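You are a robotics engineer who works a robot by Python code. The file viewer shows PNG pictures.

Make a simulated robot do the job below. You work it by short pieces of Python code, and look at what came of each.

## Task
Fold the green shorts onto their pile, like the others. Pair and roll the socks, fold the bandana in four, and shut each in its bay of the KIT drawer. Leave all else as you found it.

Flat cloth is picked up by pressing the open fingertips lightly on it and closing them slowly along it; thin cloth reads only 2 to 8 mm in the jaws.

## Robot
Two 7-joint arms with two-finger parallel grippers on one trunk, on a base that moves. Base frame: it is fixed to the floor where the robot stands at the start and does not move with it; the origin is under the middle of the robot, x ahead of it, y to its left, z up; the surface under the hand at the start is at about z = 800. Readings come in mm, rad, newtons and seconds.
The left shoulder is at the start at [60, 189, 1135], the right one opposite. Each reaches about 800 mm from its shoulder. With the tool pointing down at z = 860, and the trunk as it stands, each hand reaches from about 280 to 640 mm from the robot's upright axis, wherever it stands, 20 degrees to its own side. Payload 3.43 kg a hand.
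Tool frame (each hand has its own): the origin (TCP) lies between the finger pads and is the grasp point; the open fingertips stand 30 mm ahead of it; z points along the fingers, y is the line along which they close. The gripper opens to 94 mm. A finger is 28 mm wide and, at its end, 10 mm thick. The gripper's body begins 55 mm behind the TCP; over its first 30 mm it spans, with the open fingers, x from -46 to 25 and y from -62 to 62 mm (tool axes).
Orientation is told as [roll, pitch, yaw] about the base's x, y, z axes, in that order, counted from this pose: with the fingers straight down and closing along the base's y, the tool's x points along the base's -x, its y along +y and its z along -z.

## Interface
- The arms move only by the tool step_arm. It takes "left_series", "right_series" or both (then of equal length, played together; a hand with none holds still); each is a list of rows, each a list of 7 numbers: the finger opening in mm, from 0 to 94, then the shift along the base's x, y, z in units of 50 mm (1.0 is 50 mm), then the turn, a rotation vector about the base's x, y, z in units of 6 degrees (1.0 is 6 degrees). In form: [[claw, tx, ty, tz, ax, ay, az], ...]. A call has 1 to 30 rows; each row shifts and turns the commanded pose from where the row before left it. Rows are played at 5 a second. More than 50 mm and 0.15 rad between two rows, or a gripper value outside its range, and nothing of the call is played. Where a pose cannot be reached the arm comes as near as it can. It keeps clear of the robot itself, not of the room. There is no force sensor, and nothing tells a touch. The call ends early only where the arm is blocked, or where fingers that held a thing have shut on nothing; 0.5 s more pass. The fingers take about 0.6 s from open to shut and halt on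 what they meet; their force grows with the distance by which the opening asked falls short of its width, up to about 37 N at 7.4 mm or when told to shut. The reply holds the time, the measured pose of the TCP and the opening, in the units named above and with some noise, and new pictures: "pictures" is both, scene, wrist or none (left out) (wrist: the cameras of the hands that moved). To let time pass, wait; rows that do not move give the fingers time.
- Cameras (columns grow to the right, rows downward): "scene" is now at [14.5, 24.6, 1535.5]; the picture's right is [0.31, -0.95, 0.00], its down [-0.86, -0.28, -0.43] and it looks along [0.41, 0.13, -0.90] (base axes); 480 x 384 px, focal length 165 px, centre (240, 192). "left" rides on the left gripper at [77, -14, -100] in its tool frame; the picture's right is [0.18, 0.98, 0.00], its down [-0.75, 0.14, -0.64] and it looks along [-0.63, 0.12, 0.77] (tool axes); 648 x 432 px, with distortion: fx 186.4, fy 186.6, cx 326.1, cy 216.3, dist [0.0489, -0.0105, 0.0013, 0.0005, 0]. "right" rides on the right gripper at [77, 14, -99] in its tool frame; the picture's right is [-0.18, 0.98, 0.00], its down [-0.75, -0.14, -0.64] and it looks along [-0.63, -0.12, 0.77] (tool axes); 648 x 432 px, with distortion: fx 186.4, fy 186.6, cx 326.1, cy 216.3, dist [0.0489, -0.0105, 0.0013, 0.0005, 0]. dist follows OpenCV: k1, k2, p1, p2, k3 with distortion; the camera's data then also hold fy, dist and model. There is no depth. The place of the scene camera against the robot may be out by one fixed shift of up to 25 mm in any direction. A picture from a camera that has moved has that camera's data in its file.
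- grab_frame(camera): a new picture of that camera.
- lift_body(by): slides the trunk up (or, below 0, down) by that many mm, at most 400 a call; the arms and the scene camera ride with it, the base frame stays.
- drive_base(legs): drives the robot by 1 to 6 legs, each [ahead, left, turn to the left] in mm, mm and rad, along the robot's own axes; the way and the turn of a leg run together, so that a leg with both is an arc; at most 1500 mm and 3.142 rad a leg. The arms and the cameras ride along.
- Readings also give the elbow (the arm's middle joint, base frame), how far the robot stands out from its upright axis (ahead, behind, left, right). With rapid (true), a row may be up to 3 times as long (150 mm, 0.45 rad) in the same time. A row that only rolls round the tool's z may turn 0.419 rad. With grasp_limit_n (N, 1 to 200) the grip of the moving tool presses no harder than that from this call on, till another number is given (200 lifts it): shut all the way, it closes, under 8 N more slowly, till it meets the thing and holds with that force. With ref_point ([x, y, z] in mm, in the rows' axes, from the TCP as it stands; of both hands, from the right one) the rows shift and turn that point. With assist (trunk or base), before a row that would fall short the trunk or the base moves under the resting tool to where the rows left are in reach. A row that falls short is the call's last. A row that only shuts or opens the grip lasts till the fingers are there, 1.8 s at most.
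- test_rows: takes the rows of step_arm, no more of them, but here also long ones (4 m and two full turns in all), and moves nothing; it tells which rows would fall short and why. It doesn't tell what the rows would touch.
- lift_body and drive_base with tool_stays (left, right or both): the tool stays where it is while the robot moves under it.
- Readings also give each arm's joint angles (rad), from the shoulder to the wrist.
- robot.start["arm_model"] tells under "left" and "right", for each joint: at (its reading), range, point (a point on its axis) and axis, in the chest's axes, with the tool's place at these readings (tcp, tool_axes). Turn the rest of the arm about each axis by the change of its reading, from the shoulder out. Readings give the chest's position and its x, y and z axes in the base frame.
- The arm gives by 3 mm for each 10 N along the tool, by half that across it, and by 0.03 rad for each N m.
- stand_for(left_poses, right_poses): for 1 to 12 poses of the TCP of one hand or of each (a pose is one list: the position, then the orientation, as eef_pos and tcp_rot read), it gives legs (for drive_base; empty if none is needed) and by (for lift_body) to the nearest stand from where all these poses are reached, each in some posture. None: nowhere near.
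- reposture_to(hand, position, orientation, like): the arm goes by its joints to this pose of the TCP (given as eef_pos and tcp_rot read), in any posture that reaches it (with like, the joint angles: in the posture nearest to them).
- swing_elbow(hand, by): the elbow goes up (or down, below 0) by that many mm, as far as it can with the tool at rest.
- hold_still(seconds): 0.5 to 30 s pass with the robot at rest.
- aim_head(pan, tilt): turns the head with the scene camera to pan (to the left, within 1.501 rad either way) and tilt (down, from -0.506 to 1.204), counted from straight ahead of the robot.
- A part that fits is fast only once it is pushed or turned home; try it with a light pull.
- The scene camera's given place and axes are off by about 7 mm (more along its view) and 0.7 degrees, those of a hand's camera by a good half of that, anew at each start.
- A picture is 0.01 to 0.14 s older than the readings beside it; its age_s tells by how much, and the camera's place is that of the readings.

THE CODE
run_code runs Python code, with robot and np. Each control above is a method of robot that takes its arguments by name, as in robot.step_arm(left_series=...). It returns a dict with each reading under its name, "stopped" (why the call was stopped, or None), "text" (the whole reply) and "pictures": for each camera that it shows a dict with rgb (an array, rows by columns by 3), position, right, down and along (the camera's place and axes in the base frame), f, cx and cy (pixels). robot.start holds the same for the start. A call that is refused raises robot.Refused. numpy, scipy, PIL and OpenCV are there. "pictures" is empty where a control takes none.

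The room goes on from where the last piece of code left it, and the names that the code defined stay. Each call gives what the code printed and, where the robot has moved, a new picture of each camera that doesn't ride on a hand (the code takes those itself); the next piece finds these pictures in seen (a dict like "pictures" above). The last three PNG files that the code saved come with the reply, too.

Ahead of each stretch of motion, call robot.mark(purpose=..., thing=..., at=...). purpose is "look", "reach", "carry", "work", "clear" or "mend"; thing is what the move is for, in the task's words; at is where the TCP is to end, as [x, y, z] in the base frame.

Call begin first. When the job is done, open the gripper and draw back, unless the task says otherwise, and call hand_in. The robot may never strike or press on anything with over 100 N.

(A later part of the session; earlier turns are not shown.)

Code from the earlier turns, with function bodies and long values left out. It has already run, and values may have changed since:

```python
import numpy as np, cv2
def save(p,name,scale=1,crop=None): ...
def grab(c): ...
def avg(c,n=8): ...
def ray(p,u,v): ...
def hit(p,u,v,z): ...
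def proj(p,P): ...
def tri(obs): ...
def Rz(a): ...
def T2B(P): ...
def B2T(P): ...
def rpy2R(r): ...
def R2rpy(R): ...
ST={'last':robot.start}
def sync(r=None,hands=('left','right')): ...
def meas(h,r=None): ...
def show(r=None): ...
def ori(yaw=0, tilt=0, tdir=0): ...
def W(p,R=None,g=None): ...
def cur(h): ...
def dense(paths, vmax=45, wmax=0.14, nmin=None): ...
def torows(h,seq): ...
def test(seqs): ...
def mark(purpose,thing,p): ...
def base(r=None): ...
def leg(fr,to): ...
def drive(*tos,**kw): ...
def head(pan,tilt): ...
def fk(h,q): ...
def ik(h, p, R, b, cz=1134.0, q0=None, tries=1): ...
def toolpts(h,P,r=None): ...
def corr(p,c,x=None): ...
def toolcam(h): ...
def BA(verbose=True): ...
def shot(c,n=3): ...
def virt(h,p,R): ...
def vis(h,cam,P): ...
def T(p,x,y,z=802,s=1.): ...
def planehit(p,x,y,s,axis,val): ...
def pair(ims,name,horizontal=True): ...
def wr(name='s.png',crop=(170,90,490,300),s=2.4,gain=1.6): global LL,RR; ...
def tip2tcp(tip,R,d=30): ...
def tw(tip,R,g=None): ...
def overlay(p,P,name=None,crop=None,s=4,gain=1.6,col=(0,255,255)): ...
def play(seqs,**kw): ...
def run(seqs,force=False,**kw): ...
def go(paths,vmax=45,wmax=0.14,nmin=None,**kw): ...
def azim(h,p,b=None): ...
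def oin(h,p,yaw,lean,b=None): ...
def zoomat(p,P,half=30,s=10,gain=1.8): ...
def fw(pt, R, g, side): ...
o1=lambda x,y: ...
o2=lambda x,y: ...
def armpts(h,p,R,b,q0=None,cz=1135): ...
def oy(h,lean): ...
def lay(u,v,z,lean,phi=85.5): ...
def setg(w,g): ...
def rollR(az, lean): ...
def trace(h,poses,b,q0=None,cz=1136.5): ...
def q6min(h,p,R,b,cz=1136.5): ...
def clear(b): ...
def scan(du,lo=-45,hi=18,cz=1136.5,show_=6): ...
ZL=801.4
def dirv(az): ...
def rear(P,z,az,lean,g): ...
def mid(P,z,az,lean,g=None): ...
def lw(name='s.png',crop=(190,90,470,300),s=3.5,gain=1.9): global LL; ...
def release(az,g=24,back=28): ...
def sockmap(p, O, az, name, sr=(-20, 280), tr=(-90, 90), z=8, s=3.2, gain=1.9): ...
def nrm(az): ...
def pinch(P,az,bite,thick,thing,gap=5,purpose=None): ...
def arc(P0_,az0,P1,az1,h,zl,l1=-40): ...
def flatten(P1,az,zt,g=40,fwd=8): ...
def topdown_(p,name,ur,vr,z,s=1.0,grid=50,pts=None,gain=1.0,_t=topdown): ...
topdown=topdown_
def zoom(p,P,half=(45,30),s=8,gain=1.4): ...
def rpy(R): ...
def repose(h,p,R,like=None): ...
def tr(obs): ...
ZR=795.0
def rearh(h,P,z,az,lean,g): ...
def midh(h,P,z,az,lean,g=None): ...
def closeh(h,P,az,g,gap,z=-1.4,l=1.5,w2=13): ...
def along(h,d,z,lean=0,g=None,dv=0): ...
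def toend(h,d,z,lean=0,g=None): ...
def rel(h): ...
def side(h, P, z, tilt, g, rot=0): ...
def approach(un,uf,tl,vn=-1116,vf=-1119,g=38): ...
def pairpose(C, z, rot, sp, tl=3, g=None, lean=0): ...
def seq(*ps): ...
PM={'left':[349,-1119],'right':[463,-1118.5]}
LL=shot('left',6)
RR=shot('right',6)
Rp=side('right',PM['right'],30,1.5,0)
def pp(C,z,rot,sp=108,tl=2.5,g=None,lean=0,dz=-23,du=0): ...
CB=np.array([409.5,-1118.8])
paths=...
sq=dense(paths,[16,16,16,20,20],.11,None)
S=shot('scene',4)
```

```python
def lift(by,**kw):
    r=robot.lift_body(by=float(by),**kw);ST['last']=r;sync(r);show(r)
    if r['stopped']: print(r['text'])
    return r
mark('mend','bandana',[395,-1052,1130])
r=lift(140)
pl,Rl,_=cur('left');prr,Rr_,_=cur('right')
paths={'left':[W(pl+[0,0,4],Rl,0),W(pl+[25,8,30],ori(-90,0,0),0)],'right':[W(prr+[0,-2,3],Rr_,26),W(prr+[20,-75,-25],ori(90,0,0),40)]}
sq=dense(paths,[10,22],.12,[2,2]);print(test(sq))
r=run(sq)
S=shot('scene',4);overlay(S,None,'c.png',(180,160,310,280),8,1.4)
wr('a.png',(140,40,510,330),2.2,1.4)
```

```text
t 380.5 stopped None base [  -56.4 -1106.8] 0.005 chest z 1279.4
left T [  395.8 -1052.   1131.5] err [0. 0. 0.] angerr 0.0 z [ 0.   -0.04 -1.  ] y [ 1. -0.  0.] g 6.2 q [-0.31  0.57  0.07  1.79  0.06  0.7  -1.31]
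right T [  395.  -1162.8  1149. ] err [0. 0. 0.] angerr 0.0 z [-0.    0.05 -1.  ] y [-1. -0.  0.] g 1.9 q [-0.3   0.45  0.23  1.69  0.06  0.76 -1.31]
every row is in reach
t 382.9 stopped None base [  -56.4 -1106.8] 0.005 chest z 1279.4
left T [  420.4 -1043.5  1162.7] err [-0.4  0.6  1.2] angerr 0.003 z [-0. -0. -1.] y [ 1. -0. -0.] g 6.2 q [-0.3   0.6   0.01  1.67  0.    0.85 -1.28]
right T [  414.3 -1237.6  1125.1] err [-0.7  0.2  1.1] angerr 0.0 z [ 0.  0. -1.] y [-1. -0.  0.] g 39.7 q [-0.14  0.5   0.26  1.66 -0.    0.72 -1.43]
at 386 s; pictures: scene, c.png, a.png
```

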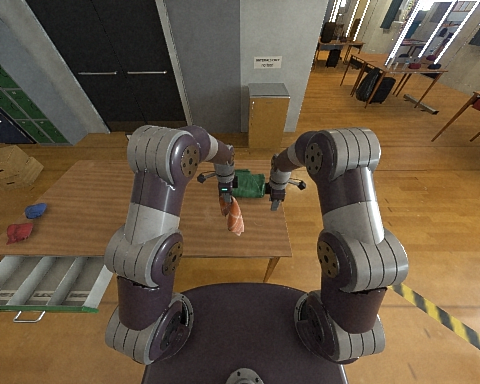

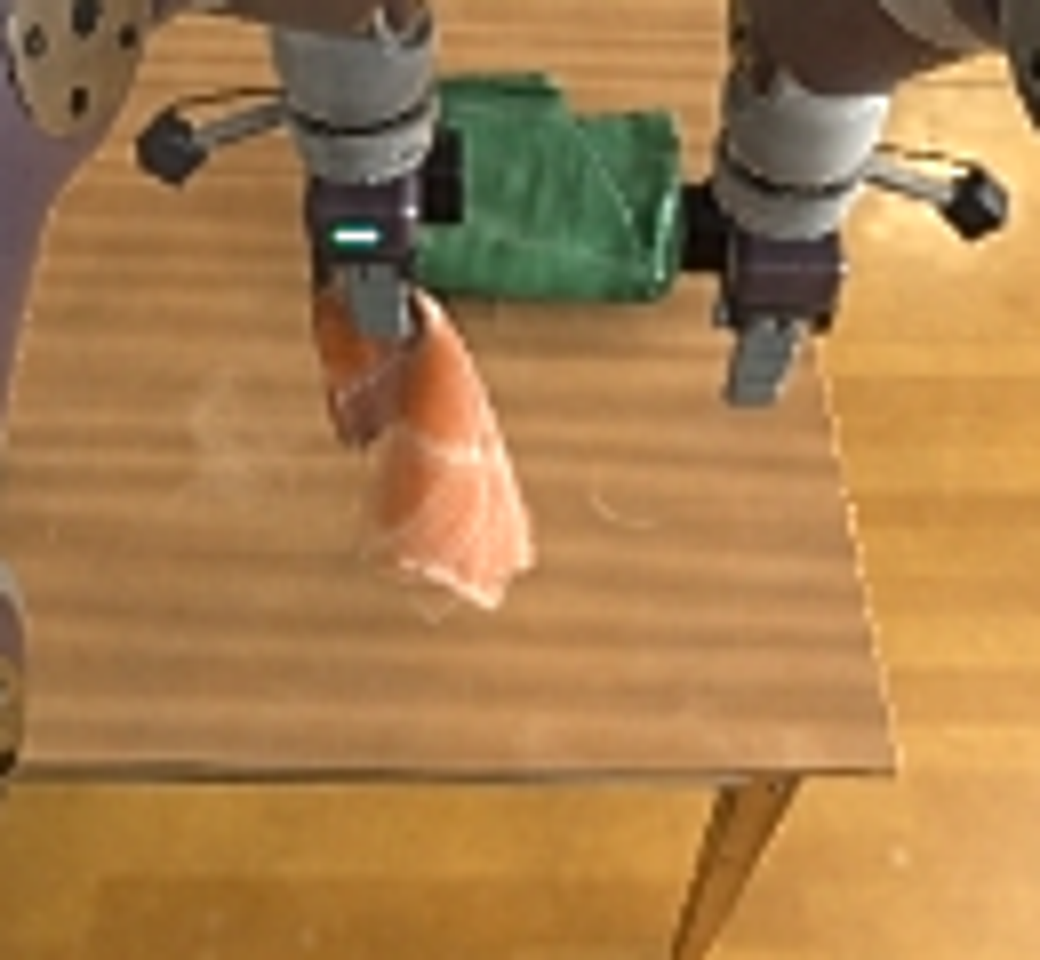

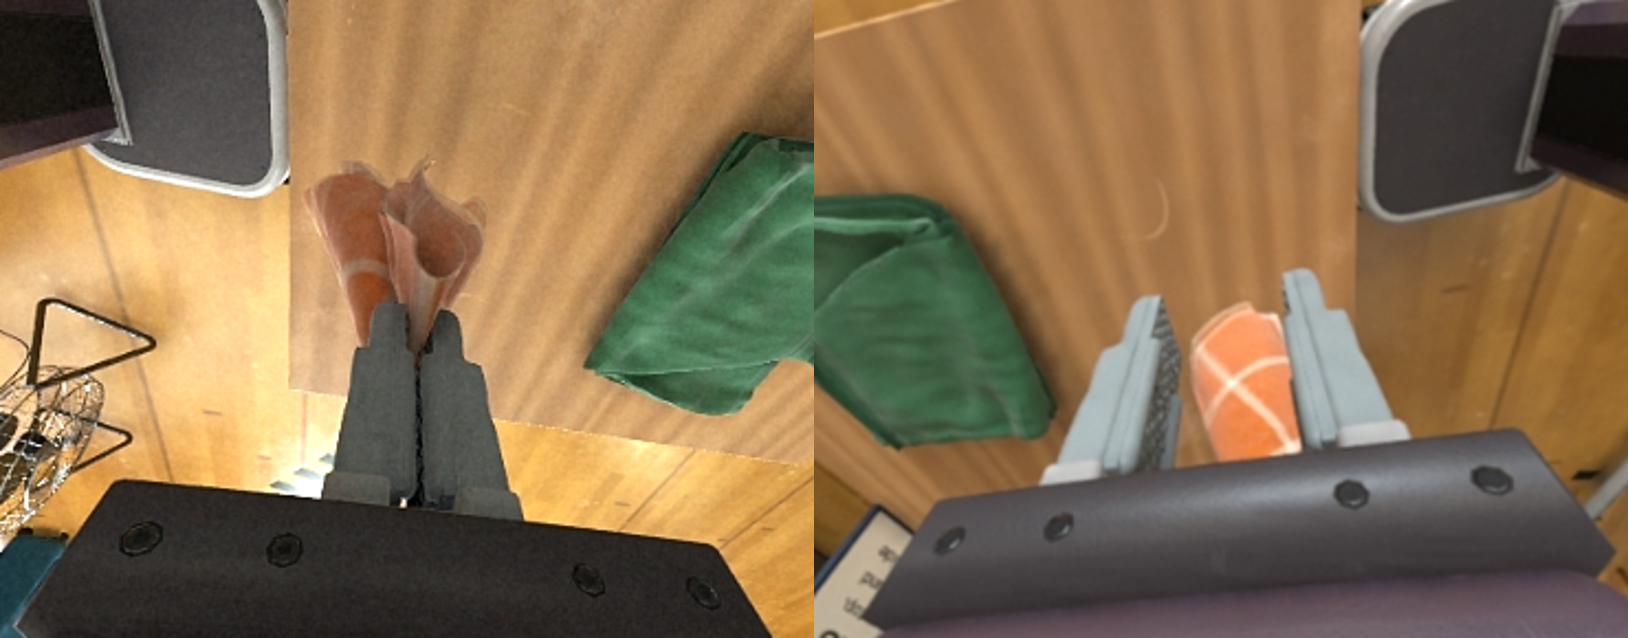

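```python
r=robot.hold_still(seconds=1.5);ST['last']=r
S=shot('scene',3);overlay(S,None,'c.png',(205,180,275,260),12,1.3)
LL=shot('left',1);RR=shot('right',1)
pair([overlay(LL,None,None,(260,80,400,220),5.6,1.7),overlay(RR,None,None,(270,140,410,280),5.6,1.2)],'a.png')
```

```text
at 390 s; pictures: scene, c.png, a.png
```

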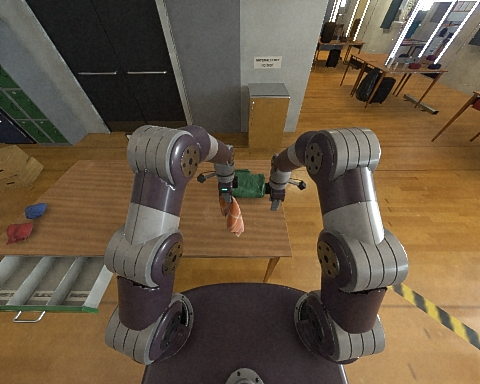

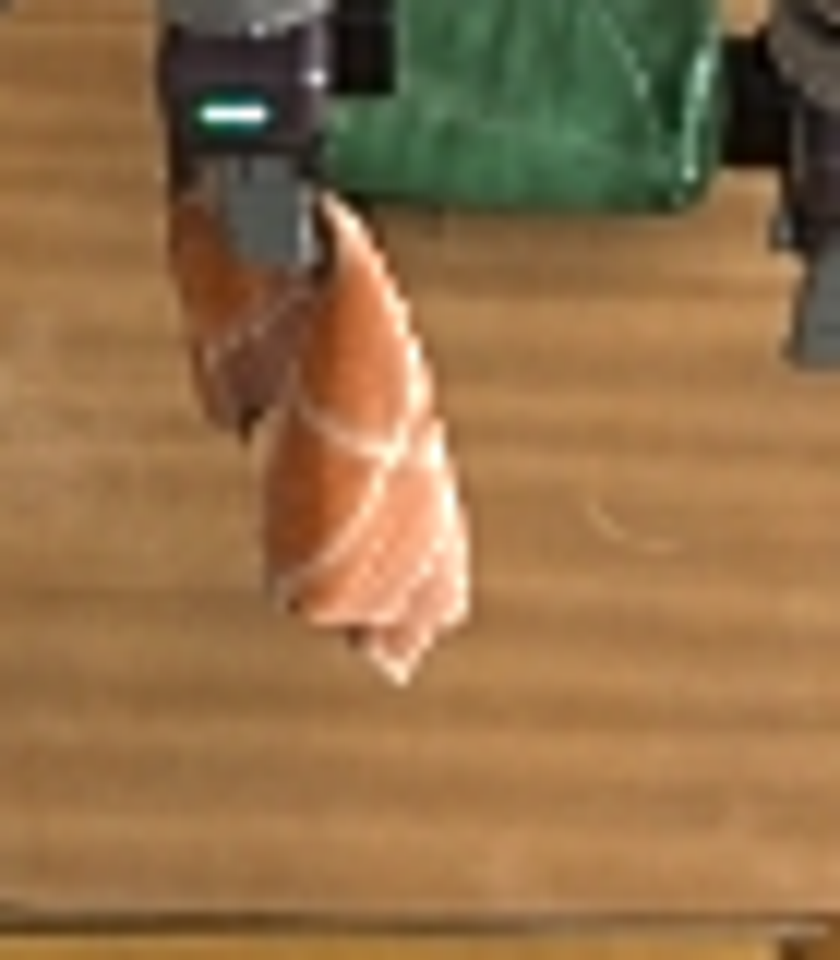

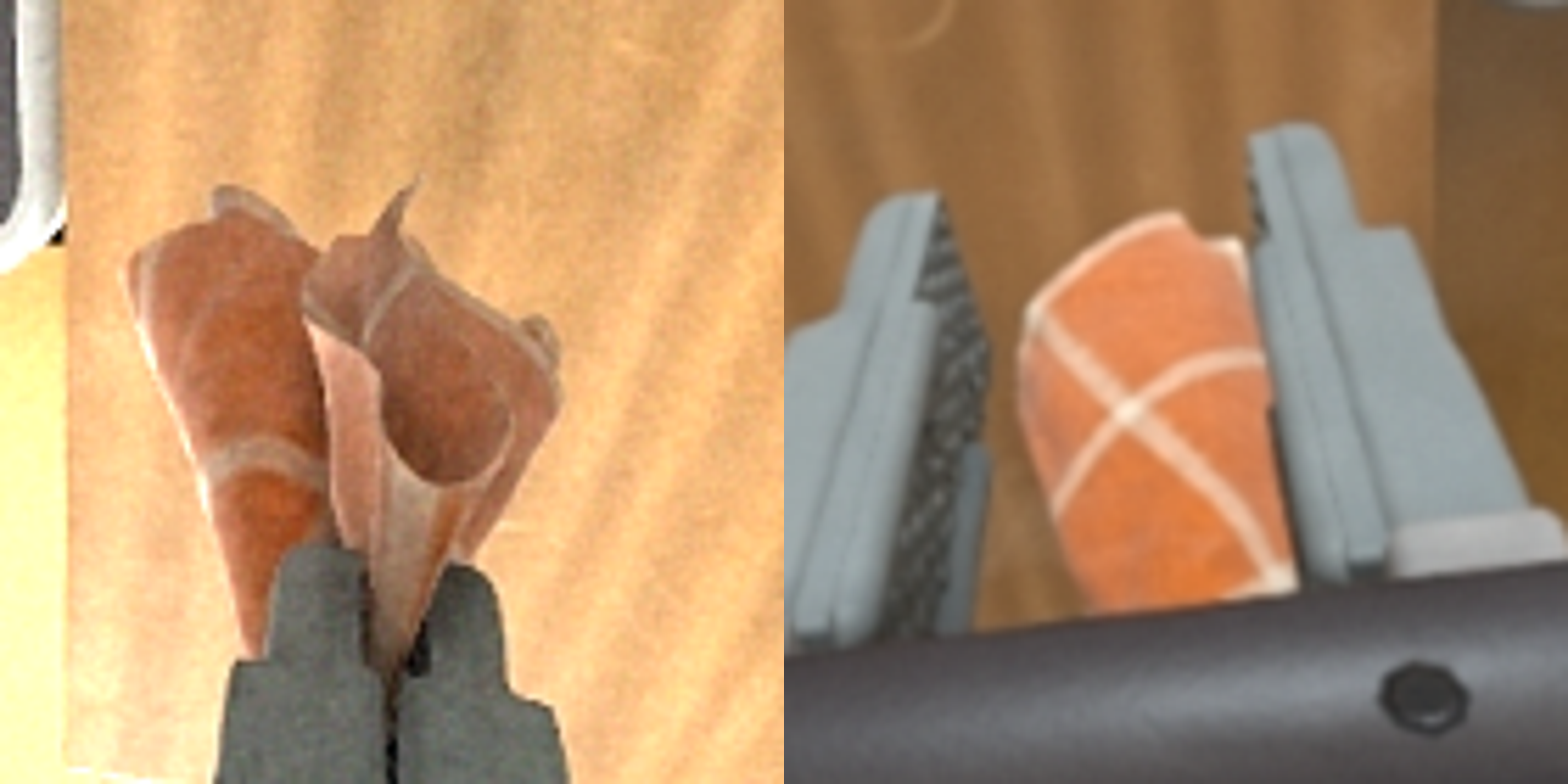

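```python
RL=ori(-90,0,0);RRt=ori(90,0,0)
def tl_(u,v,z,R=RL,g=0): return tw([u,v,ZL+z],R,g)
def tr_(u,v,z,R=RRt,g=40): return tw([u,v,ZR+z],R,g)
paths={'left':[tl_(430,-1010,305),tl_(445,-930,245),tl_(460,-825,140),tl_(465,-730,45),tl_(465,-715,28)],
       'right':[tr_(420,-1225,290),tr_(435,-1180,255),tr_(455,-1110,190),tr_(465,-1040,125),tr_(465,-1028,112)]}
sq=dense(paths,[14,18,22,22,12],.12,None);print(len(sq['left']),test(sq))
mark('mend','bandana',[465,-715,860])
r=run(sq)
S=shot('scene',4);topdown(S,'b.png',(290,660),(-1150,-600),802,2.0,50,gain=1.4)
wr('a.png',(140,40,510,330),2.2,1.4)
```

```text
26 every row is in reach
t 395.8 stopped None base [  -56.4 -1106.8] 0.005 chest z 1279.4
left T [ 465.2 -714.7  859.6] err [0.2 0.3 0.2] angerr 0.003 z [-0.  0. -1.] y [ 1. -0. -0.] g 6.2 q [ 0.41  1.48  0.06  0.97 -0.    0.63 -1.98]
right T [  465.3 -1026.7   937.8] err [0.3 1.3 0.8] angerr 0.005 z [-0.   -0.01 -1.  ] y [-1. -0.  0.] g 39.7 q [-0.52  1.31  0.13  0.91 -0.    0.8  -1.04]
at 396 s; pictures: scene, b.png, a.png
```

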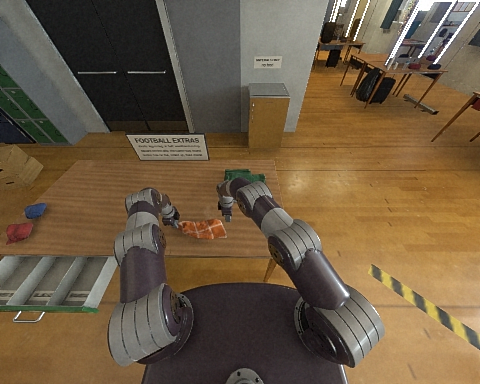

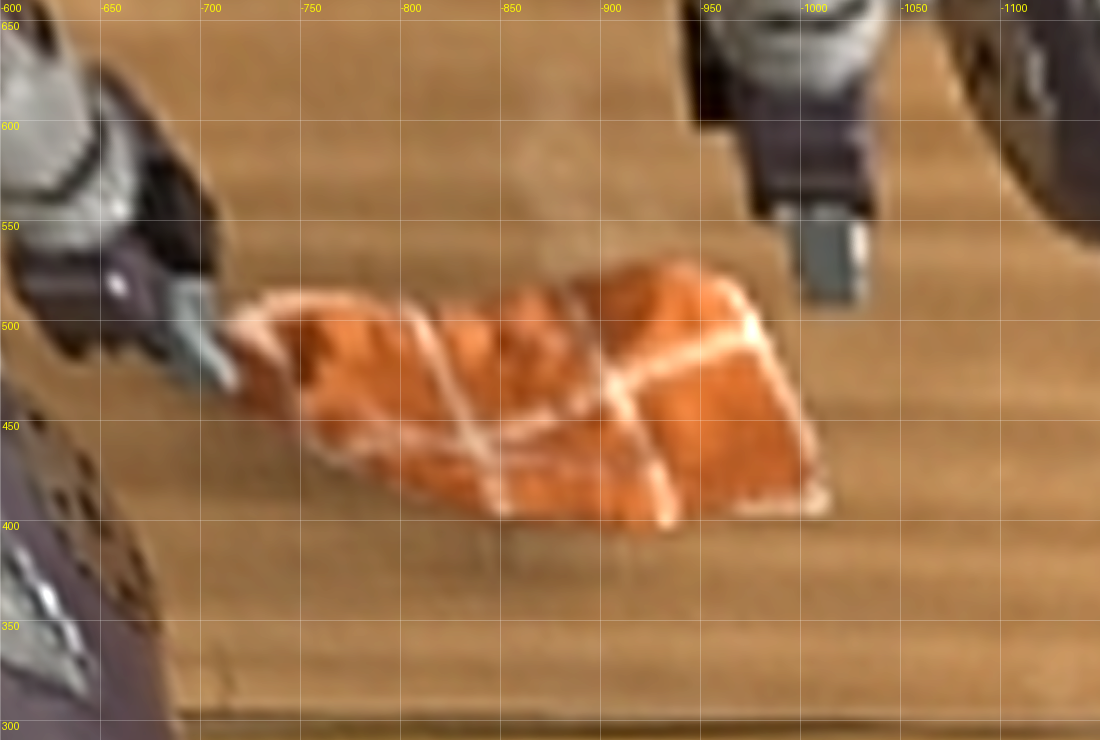

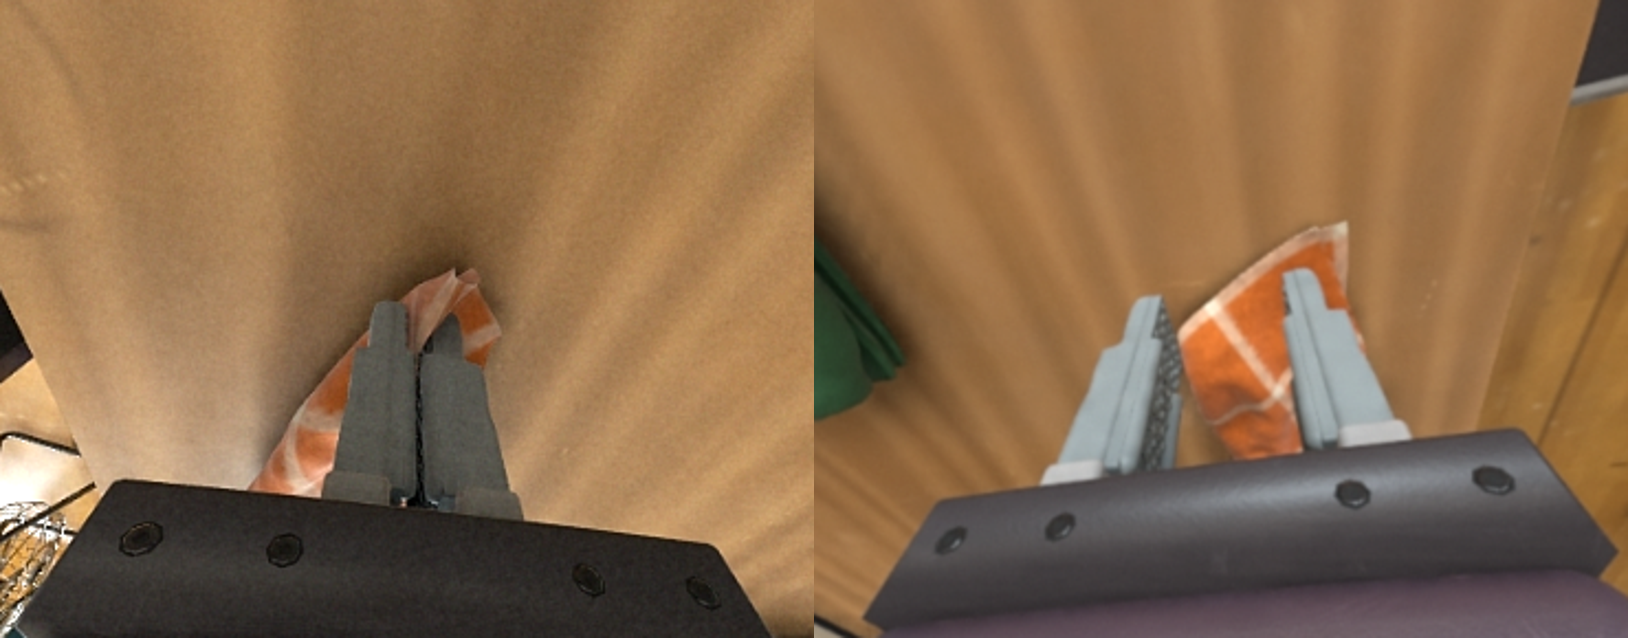

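```python
Rq=ori(112,0,0)
mark('mend','bandana',[487,-960,829])
r=go({'right':[tr_(484,-975,45,Rq,30)]},vmax=22)
RR=shot('right',3)
pair([overlay(RR,None,None,(220,60,440,280),3.6,1.4),topdown(RR,None,(380,560),(-1040,-840),ZR+5,4,20,gain=1.4)],'a.png')
```

```text
Traceback (most recent call last):
  File "code136", line 3, in <module>
    r=go({'right':[tr_(484,-975,45,Rq,30)]},vmax=22)
  File "code25", line 22, in go
    def go(paths,vmax=45,wmax=0.14,nmin=None,**kw): return run(dense(paths,vmax,wmax,nmin),**kw)
                                                           ~~~^^^^^^^^^^^^^^^^^^^^^^^^^^^^^^^^^^
  File "code25", line 20, in run
    if not t.startswith('every row is in reach') and not force: raise RuntimeError(t)
                                                                ^^^^^^^^^^^^^^^^^^^^^
RuntimeError: right hand would fall short: row 3, 4 (row 3: joint 6 at its end (1 is at the shoulder); short by 14.0 mm and 0.052 rad; no clear posture reaches the last pose from here; it does with the base 100.0 mm ahead and 0.0 to the left; it does with the tool turned by [0.367, -0.384, 0.0] rad about the base axes; with assist the robot looks for a place from which the rows are in reach)
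at 396 s; pictures: scene
```

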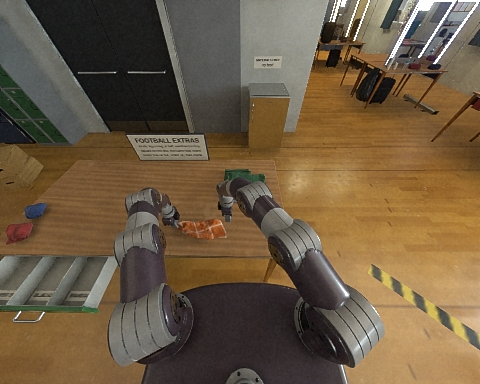

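```python
def q6(h,w,b,cz):
    er,q=ik(h,w[0],w[1],b,cz);return f"{'!' if er>1 else ''}{q[5]:.2f}"
for cz in (1279,1200):
  for bu,bv in ((-56,-880),(-70,-900),(-30,-900),(-56,-940)):
    b=(bu,bv,0)
    print(cz,b,'now',q6('left',tl_(465,-715,28),b,cz),'pinch',q6('right',tr_(486,-960,2,Rq),b,cz),
      'lifted',q6('left',tl_(490,-740,150),b,cz),q6('right',tr_(490,-1010,175),b,cz),
      'laid',q6('left',tl_(380,-740,4),b,cz),q6('right',tr_(360,-1010,4),b,cz),
      'laid far',q6('left',tl_(490,-740,4),b,cz),q6('right',tr_(510,-1010,4),b,cz),
      'end',q6('left',side('left',[375,-1000],0,2,30),b,cz),q6('right',side('right',[490,-1000],0,2,30),b,cz))
```

```text
1279 (-56, -880, 0) now 0.45 pinch 0.62 lifted 0.64 0.69 laid 0.14 0.11 laid far 0.56 0.70 end 0.48 !0.64
1279 (-70, -900, 0) now 0.50 pinch 0.72 lifted 0.69 0.75 laid 0.18 0.17 laid far 0.63 0.81 end 0.47 0.78
1279 (-30, -900, 0) now 0.35 pinch 0.52 lifted 0.55 0.61 laid 0.04 0.04 laid far 0.44 0.58 end 0.35 0.57
1279 (-56, -940, 0) now 0.45 pinch 0.71 lifted 0.63 0.73 laid 0.13 0.16 laid far 0.55 0.77 end 0.34 0.74
1200 (-56, -880, 0) now 0.50 pinch 0.62 lifted 0.77 0.82 laid 0.20 0.16 laid far 0.58 0.68 end 0.50 !0.63
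1200 (-70, -900, 0) now 0.55 pinch 0.70 lifted 0.81 0.88 laid 0.24 0.22 laid far 0.63 0.76 end 0.49 0.75
1200 (-30, -900, 0) now 0.41 pinch 0.54 lifted 0.68 0.75 laid 0.11 0.10 laid far 0.47 0.59 end 0.38 0.58
1200 (-56, -940, 0) now 0.50 pinch 0.69 lifted 0.76 0.86 laid 0.19 0.21 laid far 0.57 0.73 end 0.37 0.72
at 396 s; pictures: none, as the robot has not moved
```

```python
mark('mend','bandana',[487,-960,829])
r=drive((-56,-932,0.0),tool_stays='both')
r=go({'right':[tr_(484,-975,45,Rq,30)]},vmax=22)
RR=shot('right',3)
pair([overlay(RR,None,None,(220,60,440,280),3.6,1.4),topdown(RR,None,(380,560),(-1040,-840),ZR+5,4,20,gain=1.4)],'a.png')
```

```text
t 399.9 stopped None base [ -56.2 -930.2] 0.001 chest z 1279.4
left T [ 465.  -713.9  859.9] err [0. 0. 0.] angerr 0.0 z [-0. -0. -1.] y [ 1.  0. -0.] g 6.2 q [ 0.06  1.31  0.19  1.19 -0.    0.45 -1.63]
right T [  465.3 -1026.7   938. ] err [0. 0. 0.] angerr 0.0 z [-0. -0. -1.] y [-1.  0.  0.] g 39.7 q [-0.2   1.05  0.31  1.23 -0.    0.55 -1.36]
t 401.9 stopped None base [ -56.1 -930.3] 0.001 chest z 1279.4
left T [ 464.8 -714.5  860.1] err [-0.2 -0.6  0.2] angerr 0.001 z [-0. -0. -1.] y [ 1.  0. -0.] g 6.2 q [ 0.06  1.31  0.19  1.19 -0.    0.45 -1.63]
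right T [ 484.1 -976.   870.3] err [ 0.1 -1.   0.3] angerr 0.003 z [ 0. -0. -1.] y [-0.93 -0.38 -0.  ] g 29.7 q [-0.29  1.37  0.21  0.93 -0.    0.63 -1.66]
at 402 s; pictures: scene, a.png
```

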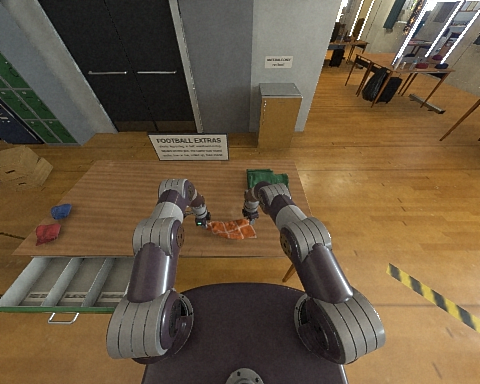

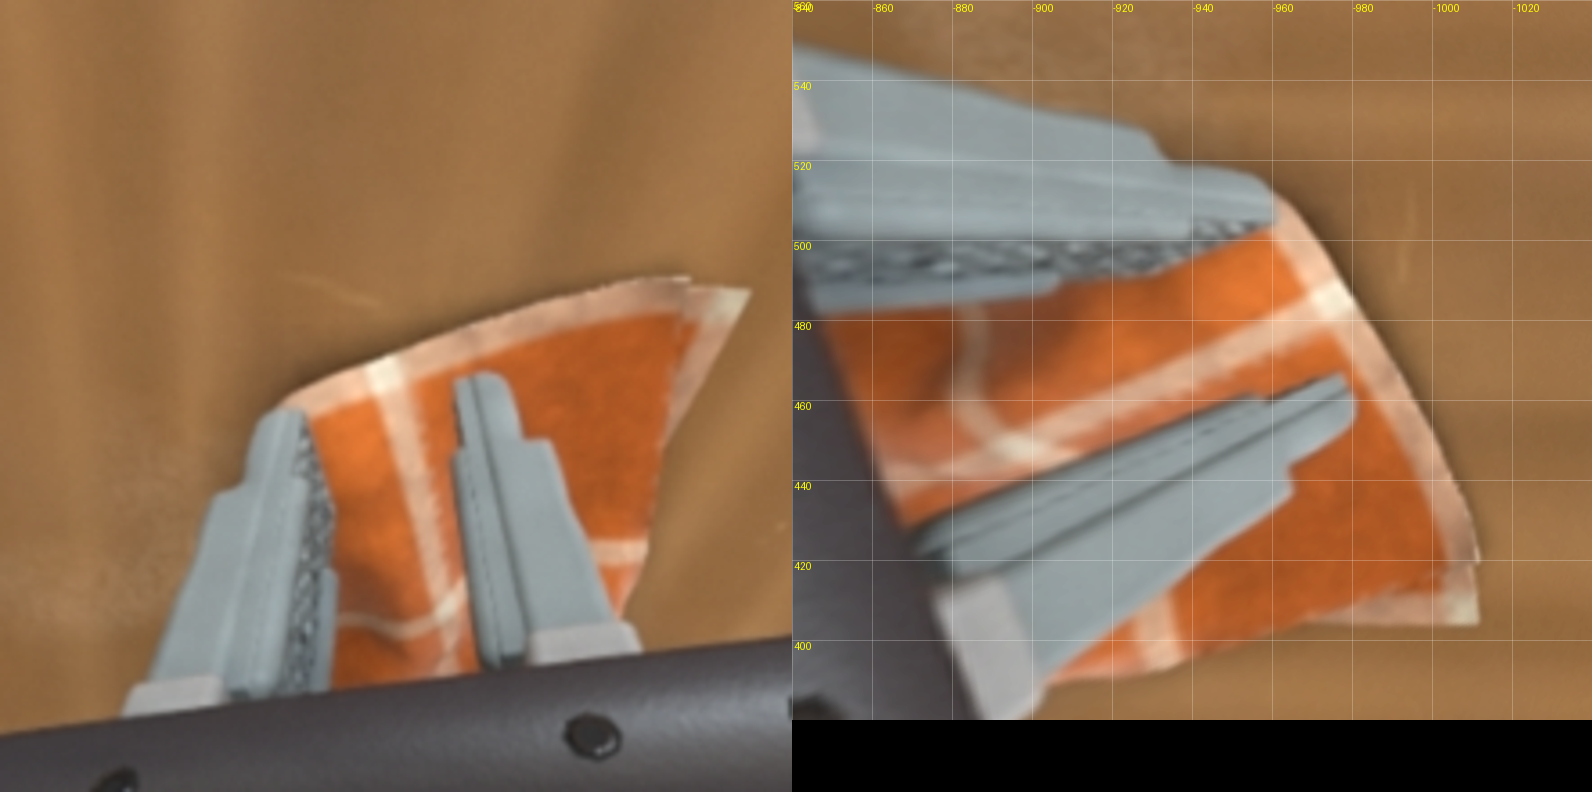

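```python
Rq=ori(115,0,0);Pq=(483.5,-964.5)
r=go({'right':[tr_(*Pq,16,Rq,32),tr_(*Pq,1.5,Rq,32)]},vmax=[16,7])
r=go({'right':[tr_(*Pq,1.3,Rq,13),tr_(*Pq,2.2,Rq,0)]},nmin=[4,1])
RR=shot('right',3)
overlay(RR,None,'a.png',(220,80,440,280),4.2,1.4)
```

```text
t 404.3 stopped None base [ -56.1 -930.4] 0.001 chest z 1279.4
left T [ 464.7 -714.4  860.1] err [-0.3 -0.5  0.2] angerr 0.001 z [-0. -0. -1.] y [ 1.  0. -0.] g 6.2 q [ 0.06  1.32  0.19  1.19 -0.    0.45 -1.63]
right T [ 484.3 -965.4  827.5] err [ 0.8 -0.9  1. ] angerr 0.004 z [-0. -0. -1.] y [-0.91 -0.42  0.  ] g 29.7 q [-0.31  1.56  0.15  0.76  0.    0.67 -1.7 ]
t 406.7 stopped None base [ -56.1 -930.3] 0.002 chest z 1279.4
left T [ 464.9 -714.4  860.1] err [-0.1 -0.5  0.2] angerr 0.001 z [-0. -0. -1.] y [ 1.  0. -0.] g 6.2 q [ 0.06  1.31  0.19  1.19 -0.    0.45 -1.63]
right T [ 484.4 -966.   827.8] err [ 0.9 -1.5  0.6] angerr 0.002 z [-0. -0. -1.] y [-0.91 -0.42  0.  ] g 1.9 q [-0.31  1.56  0.16  0.77 -0.    0.66 -1.7 ]
at 407 s; pictures: scene, a.png
```

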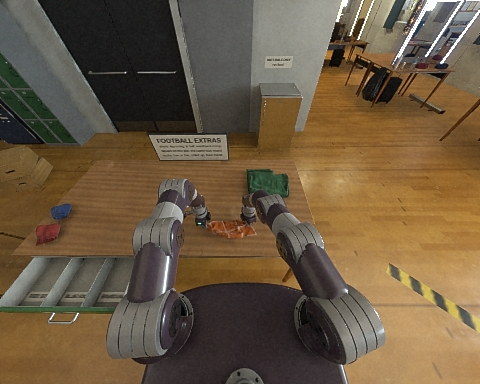

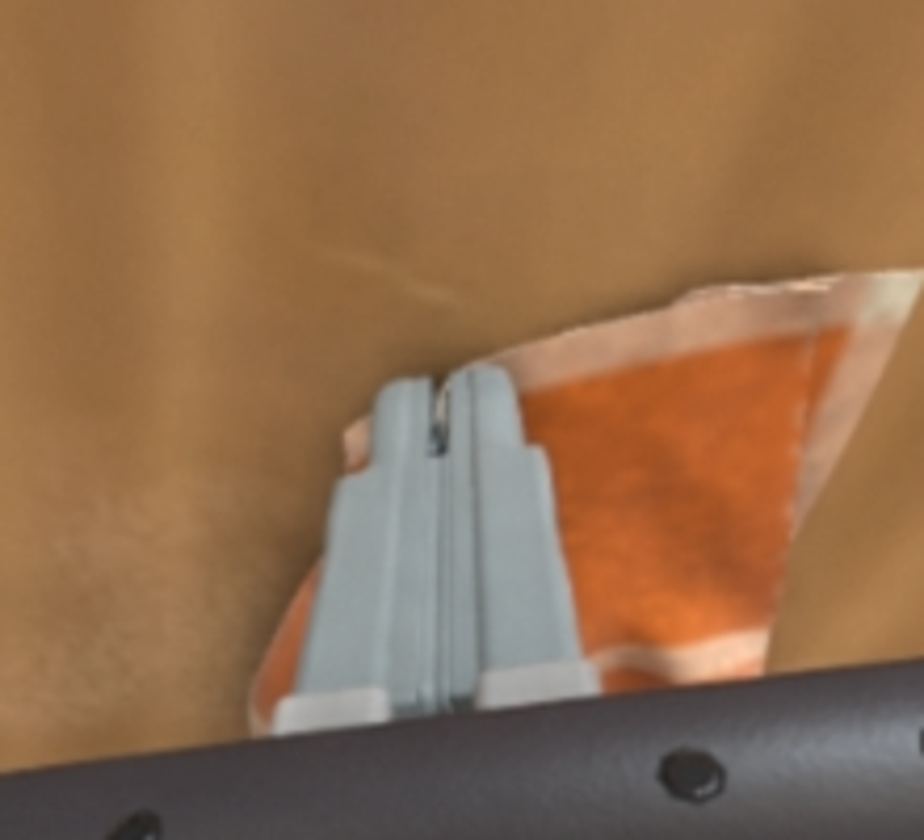

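```python
paths={'left':[tl_(465,-714,36),tl_(455,-722,80),tl_(420,-740,150),tl_(385,-752,178)],
       'right':[tr_(482,-967,22,Rq,0),tr_(462,-980,95,ori(100,0,0),0),tr_(420,-1000,172,RRt,0),tr_(385,-1013,200,RRt,0)]}
sq=dense(paths,[12,18,20,16],.12,None);print(len(sq['left']),test(sq))
mark('mend','bandana',[385,-752,1010])
r=run(sq)
S=shot('scene',3);overlay(S,None,'c.png',(180,185,300,265),9,1.3)
wr('a.png',(200,80,450,280),3.2,1.4)
```

```text
15 every row is in reach
t 410.8 stopped None base [ -56.1 -930.4] 0.001 chest z 1279.5
left T [ 384.1 -751.5 1009.4] err [-0.9  0.5  0. ] angerr 0.005 z [-0. -0. -1.] y [ 1.  0. -0.] g 6.2 q [-0.02  0.69  0.32  1.78  0.    0.36 -1.55]
right T [  385.  -1014.4  1025.6] err [-0.  -1.4  0.6] angerr 0.006 z [ 0.  0. -1.] y [-1. -0. -0.] g 1.9 q [-0.27  0.61  0.44  1.64  0.    0.45 -1.3 ]
at 412 s; pictures: scene, c.png, a.png
```

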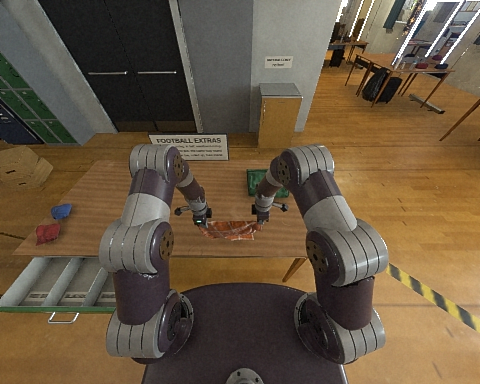

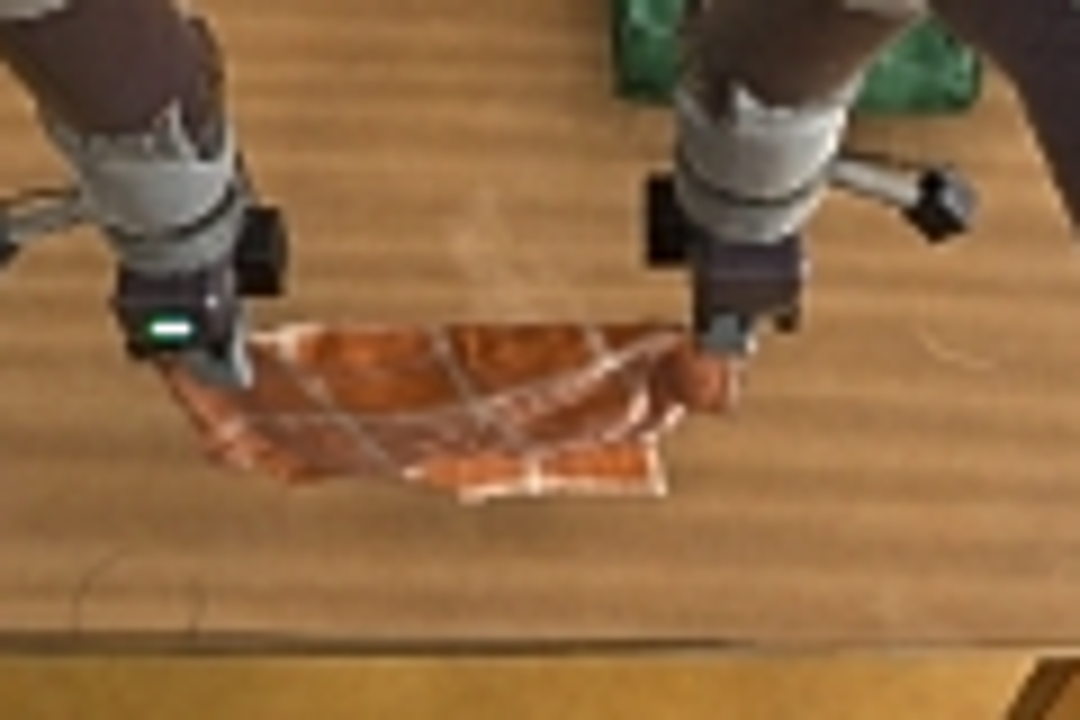

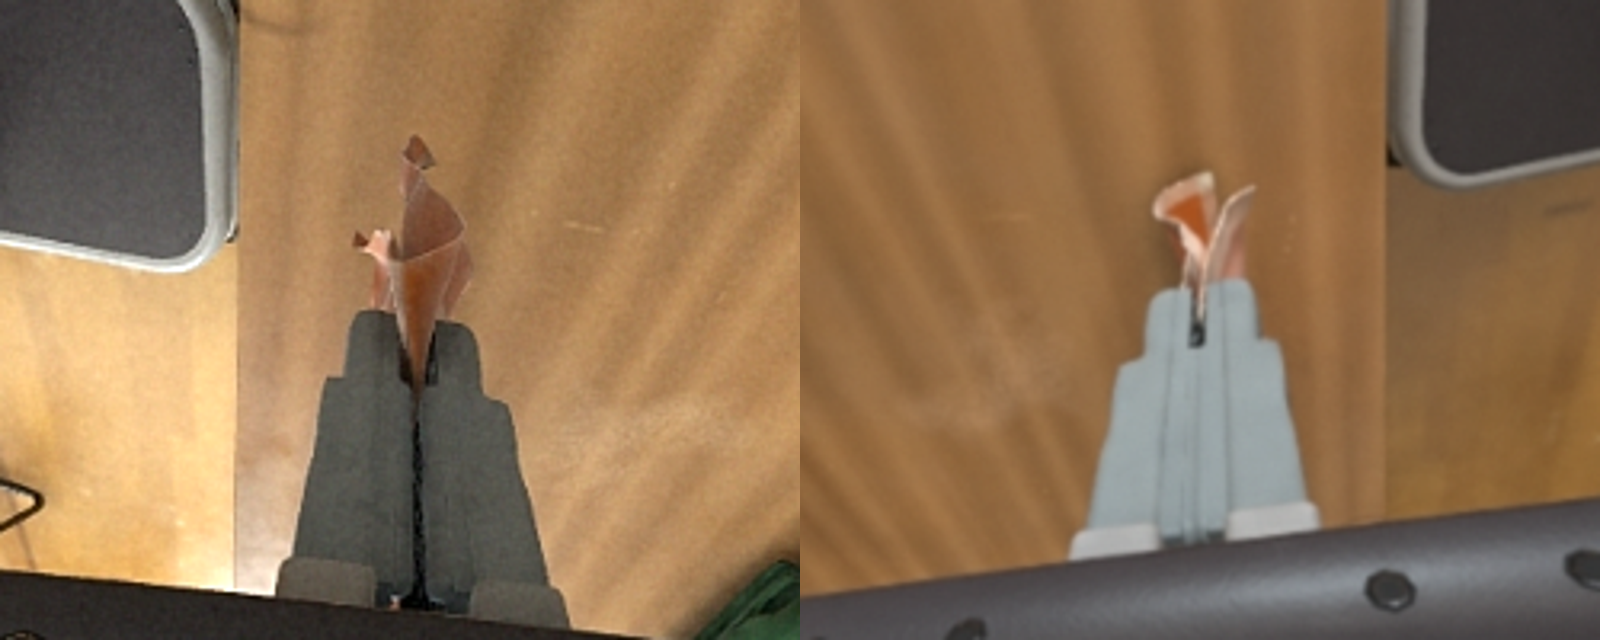

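```python
S=shot('scene',6);overlay(S,None,'c.png',(195,210,275,250),14,1.3)
for x,y in ((665,495),(465,497),(655,440)): print(T(S,180+x/9,185+y/9,802))
RR=shot('right',4);LL=shot('left',4)
print(T(RR,200+(1210-800)/3.2,80+175/3.2,ZR+1),T(RR,200+(1155-800)/3.2,80+210/3.2,ZR+1))
tr([(S,180+665/9,185+495/9),(RR,200+(1210-800)/3.2,80+175/3.2)])
pair([overlay(LL,None,None,(285,110,375,200),8.5,1.7),overlay(RR,None,None,(285,110,375,200),8.5,1.5)],'a.png')
```

```text
[ 390.2 -996.3  802. ]
[ 389.5 -870.6  802. ]
[ 427.8 -991.9  802. ]
[ 388.6 -992.4  796. ] [ 420.8 -980.5  796. ]
[ 387.9 -995.8  807.3] [[np.float64(-0.0), np.float64(-0.0)], [np.float64(0.0), np.float64(-0.1)]]
at 412 s; pictures: c.png, a.png
```

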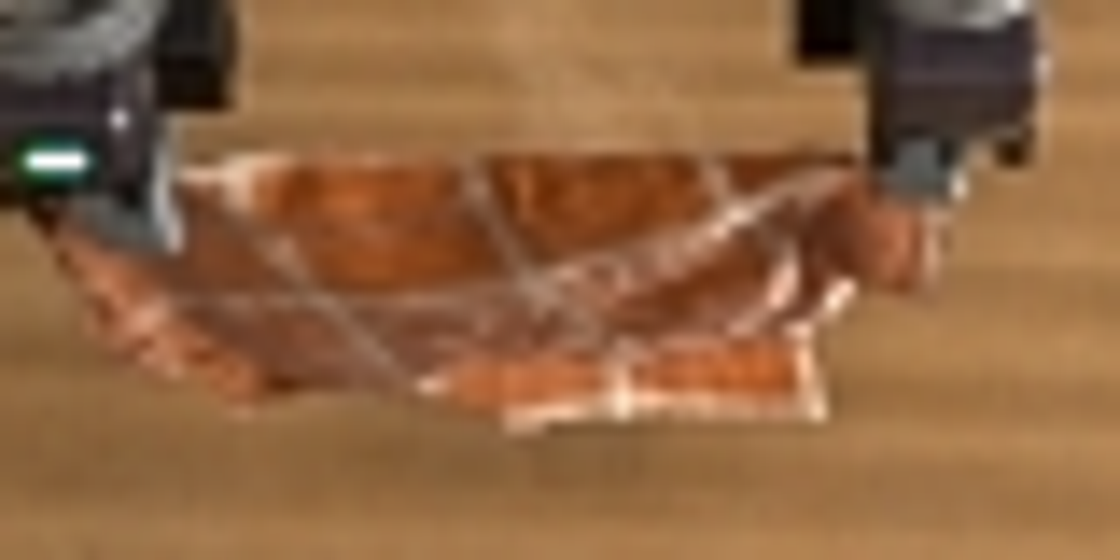

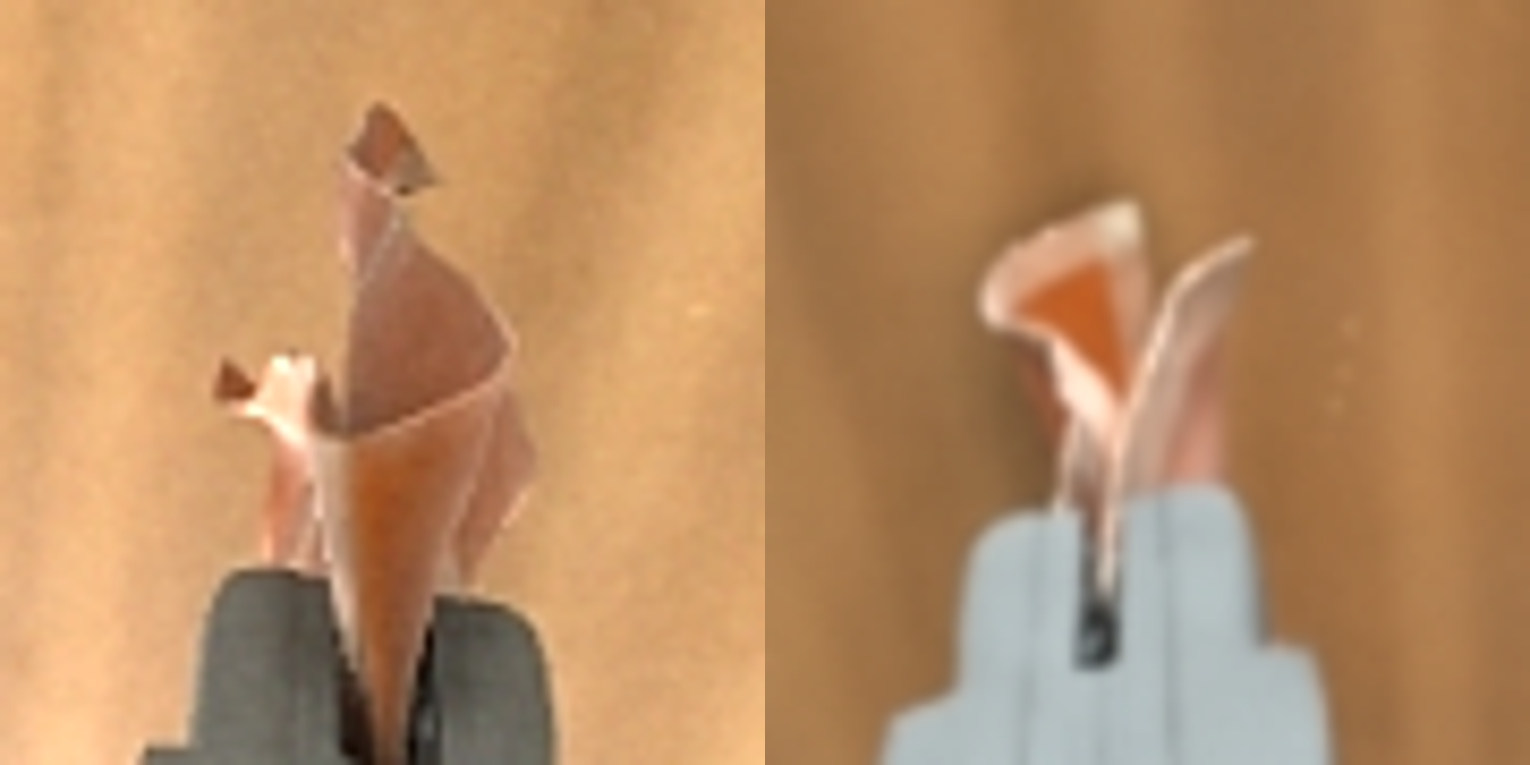

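```python
def RLl(l): return ori(-90,l,0)
def RRl(l): return ori(90,l,0)
paths={'left':[tl_(368,-752,212),tl_(358,-752,214),tl_(385,-752,190),tl_(470,-752,100,RLl(4)),tl_(540,-752,26,RLl(10)),tl_(556,-752,12,RLl(12))],
       'right':[tr_(368,-1013,235,RRt,0),tr_(358,-1013,237,RRt,0),tr_(385,-1013,213,RRt,0),tr_(472,-1013,121,RRl(4),0),tr_(552,-1013,38,RRl(10),0),tr_(577,-1013,10,RRl(13),0)]}
sq=dense(paths,[14,10,14,20,20,12],.12,None);print(len(sq['left']),test(sq))
mark('mend','bandana',[550,-752,843])
r=run(sq)
S=shot('scene',4);topdown(S,'b.png',(290,660),(-1150,-620),802,2.0,50,gain=1.4)
wr('a.png',(100,40,550,330),1.8,1.4)
```

```text
25 every row is in reach
t 417.3 stopped None base [ -56.1 -930.4] 0.001 chest z 1279.3
left T [ 549.1 -752.   842.2] err [-0.7  0.  -0.5] angerr 0.003 z [ 0.21 -0.   -0.98] y [0.98 0.   0.21] g 6.2 q [-0.02  1.52  0.12  0.87 -0.    0.42 -1.55]
right T [  570.7 -1013.2   834.1] err [ 0.4 -0.2 -0.1] angerr 0.002 z [ 0.23  0.   -0.97] y [-0.97 -0.   -0.23] g 1.9 q [-0.2   1.74  0.04  0.52 -0.08  0.63 -1.31]
at 417 s; pictures: scene, b.png, a.png
```

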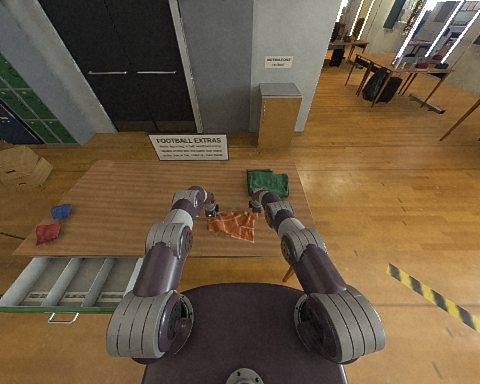

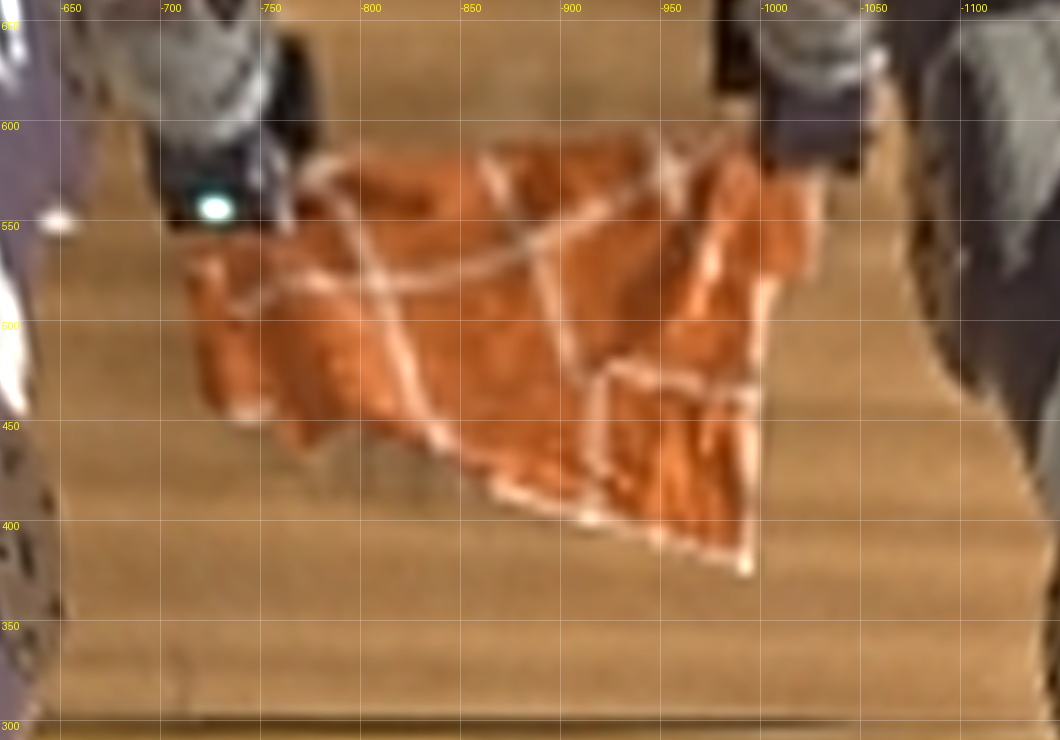

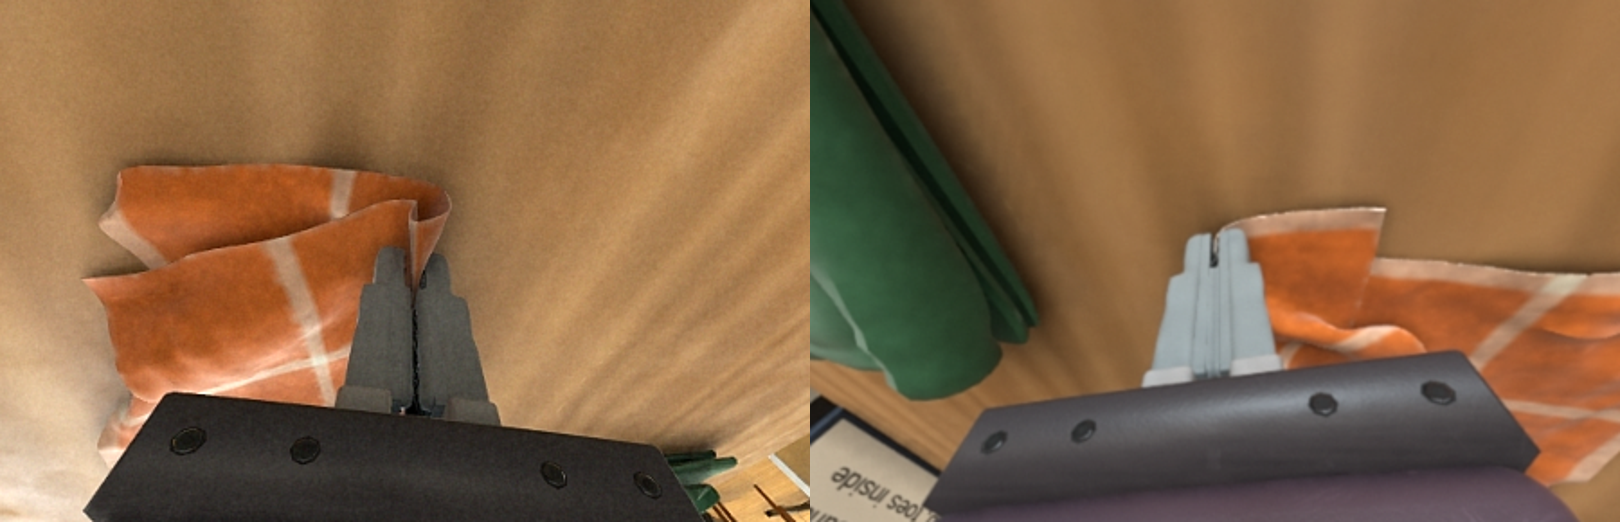

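```python
paths={'left':[tl_(558,-752,14,RLl(12),34),tl_(552,-753,55,RLl(9),34),tl_(460,-785,62,RLl(0),30)],
       'right':[tr_(577,-1013,12,RRl(13),30),tr_(565,-1013,48,RRl(11),30),tr_(532,-1013,58,RRl(3),30)]}
sq=dense(paths,[10,18,28],.12,[2,2,1]);print(len(sq['left']),test(sq))
mark('mend','bandana',[455,-790,835])
r=run(sq)
S=shot('scene',4);topdown(S,'b.png',(340,640),(-1100,-660),802,2.6,50,gain=1.4)
wr('a.png',(150,40,500,320),2.3,1.4)
pair([topdown(LL,None,(380,600),(-880,-690),ZL+5,3.6,20,gain=1.4),topdown(RR,None,(400,620),(-1070,-860),ZR+3,3.6,20,gain=1.4)],'c.png')
```

```text
9 every row is in reach
t 419.7 stopped None base [ -56.1 -930.4] 0.001 chest z 1279.3
left T [ 459.3 -784.6  893.6] err [-0.7  0.4  0.2] angerr 0.005 z [-0. -0. -1.] y [ 1.  0. -0.] g 31.3 q [-0.09  1.17  0.26  1.26  0.01  0.45 -1.49]
right T [  529.9 -1013.1   882.8] err [-0.5 -0.1 -0.2] angerr 0.005 z [ 0.05 -0.   -1.  ] y [-1.   -0.   -0.05] g 29.7 q [-0.21  1.44  0.16  0.79 -0.02  0.7  -1.35]
at 420 s; pictures: scene, b.png, a.png, c.png
```

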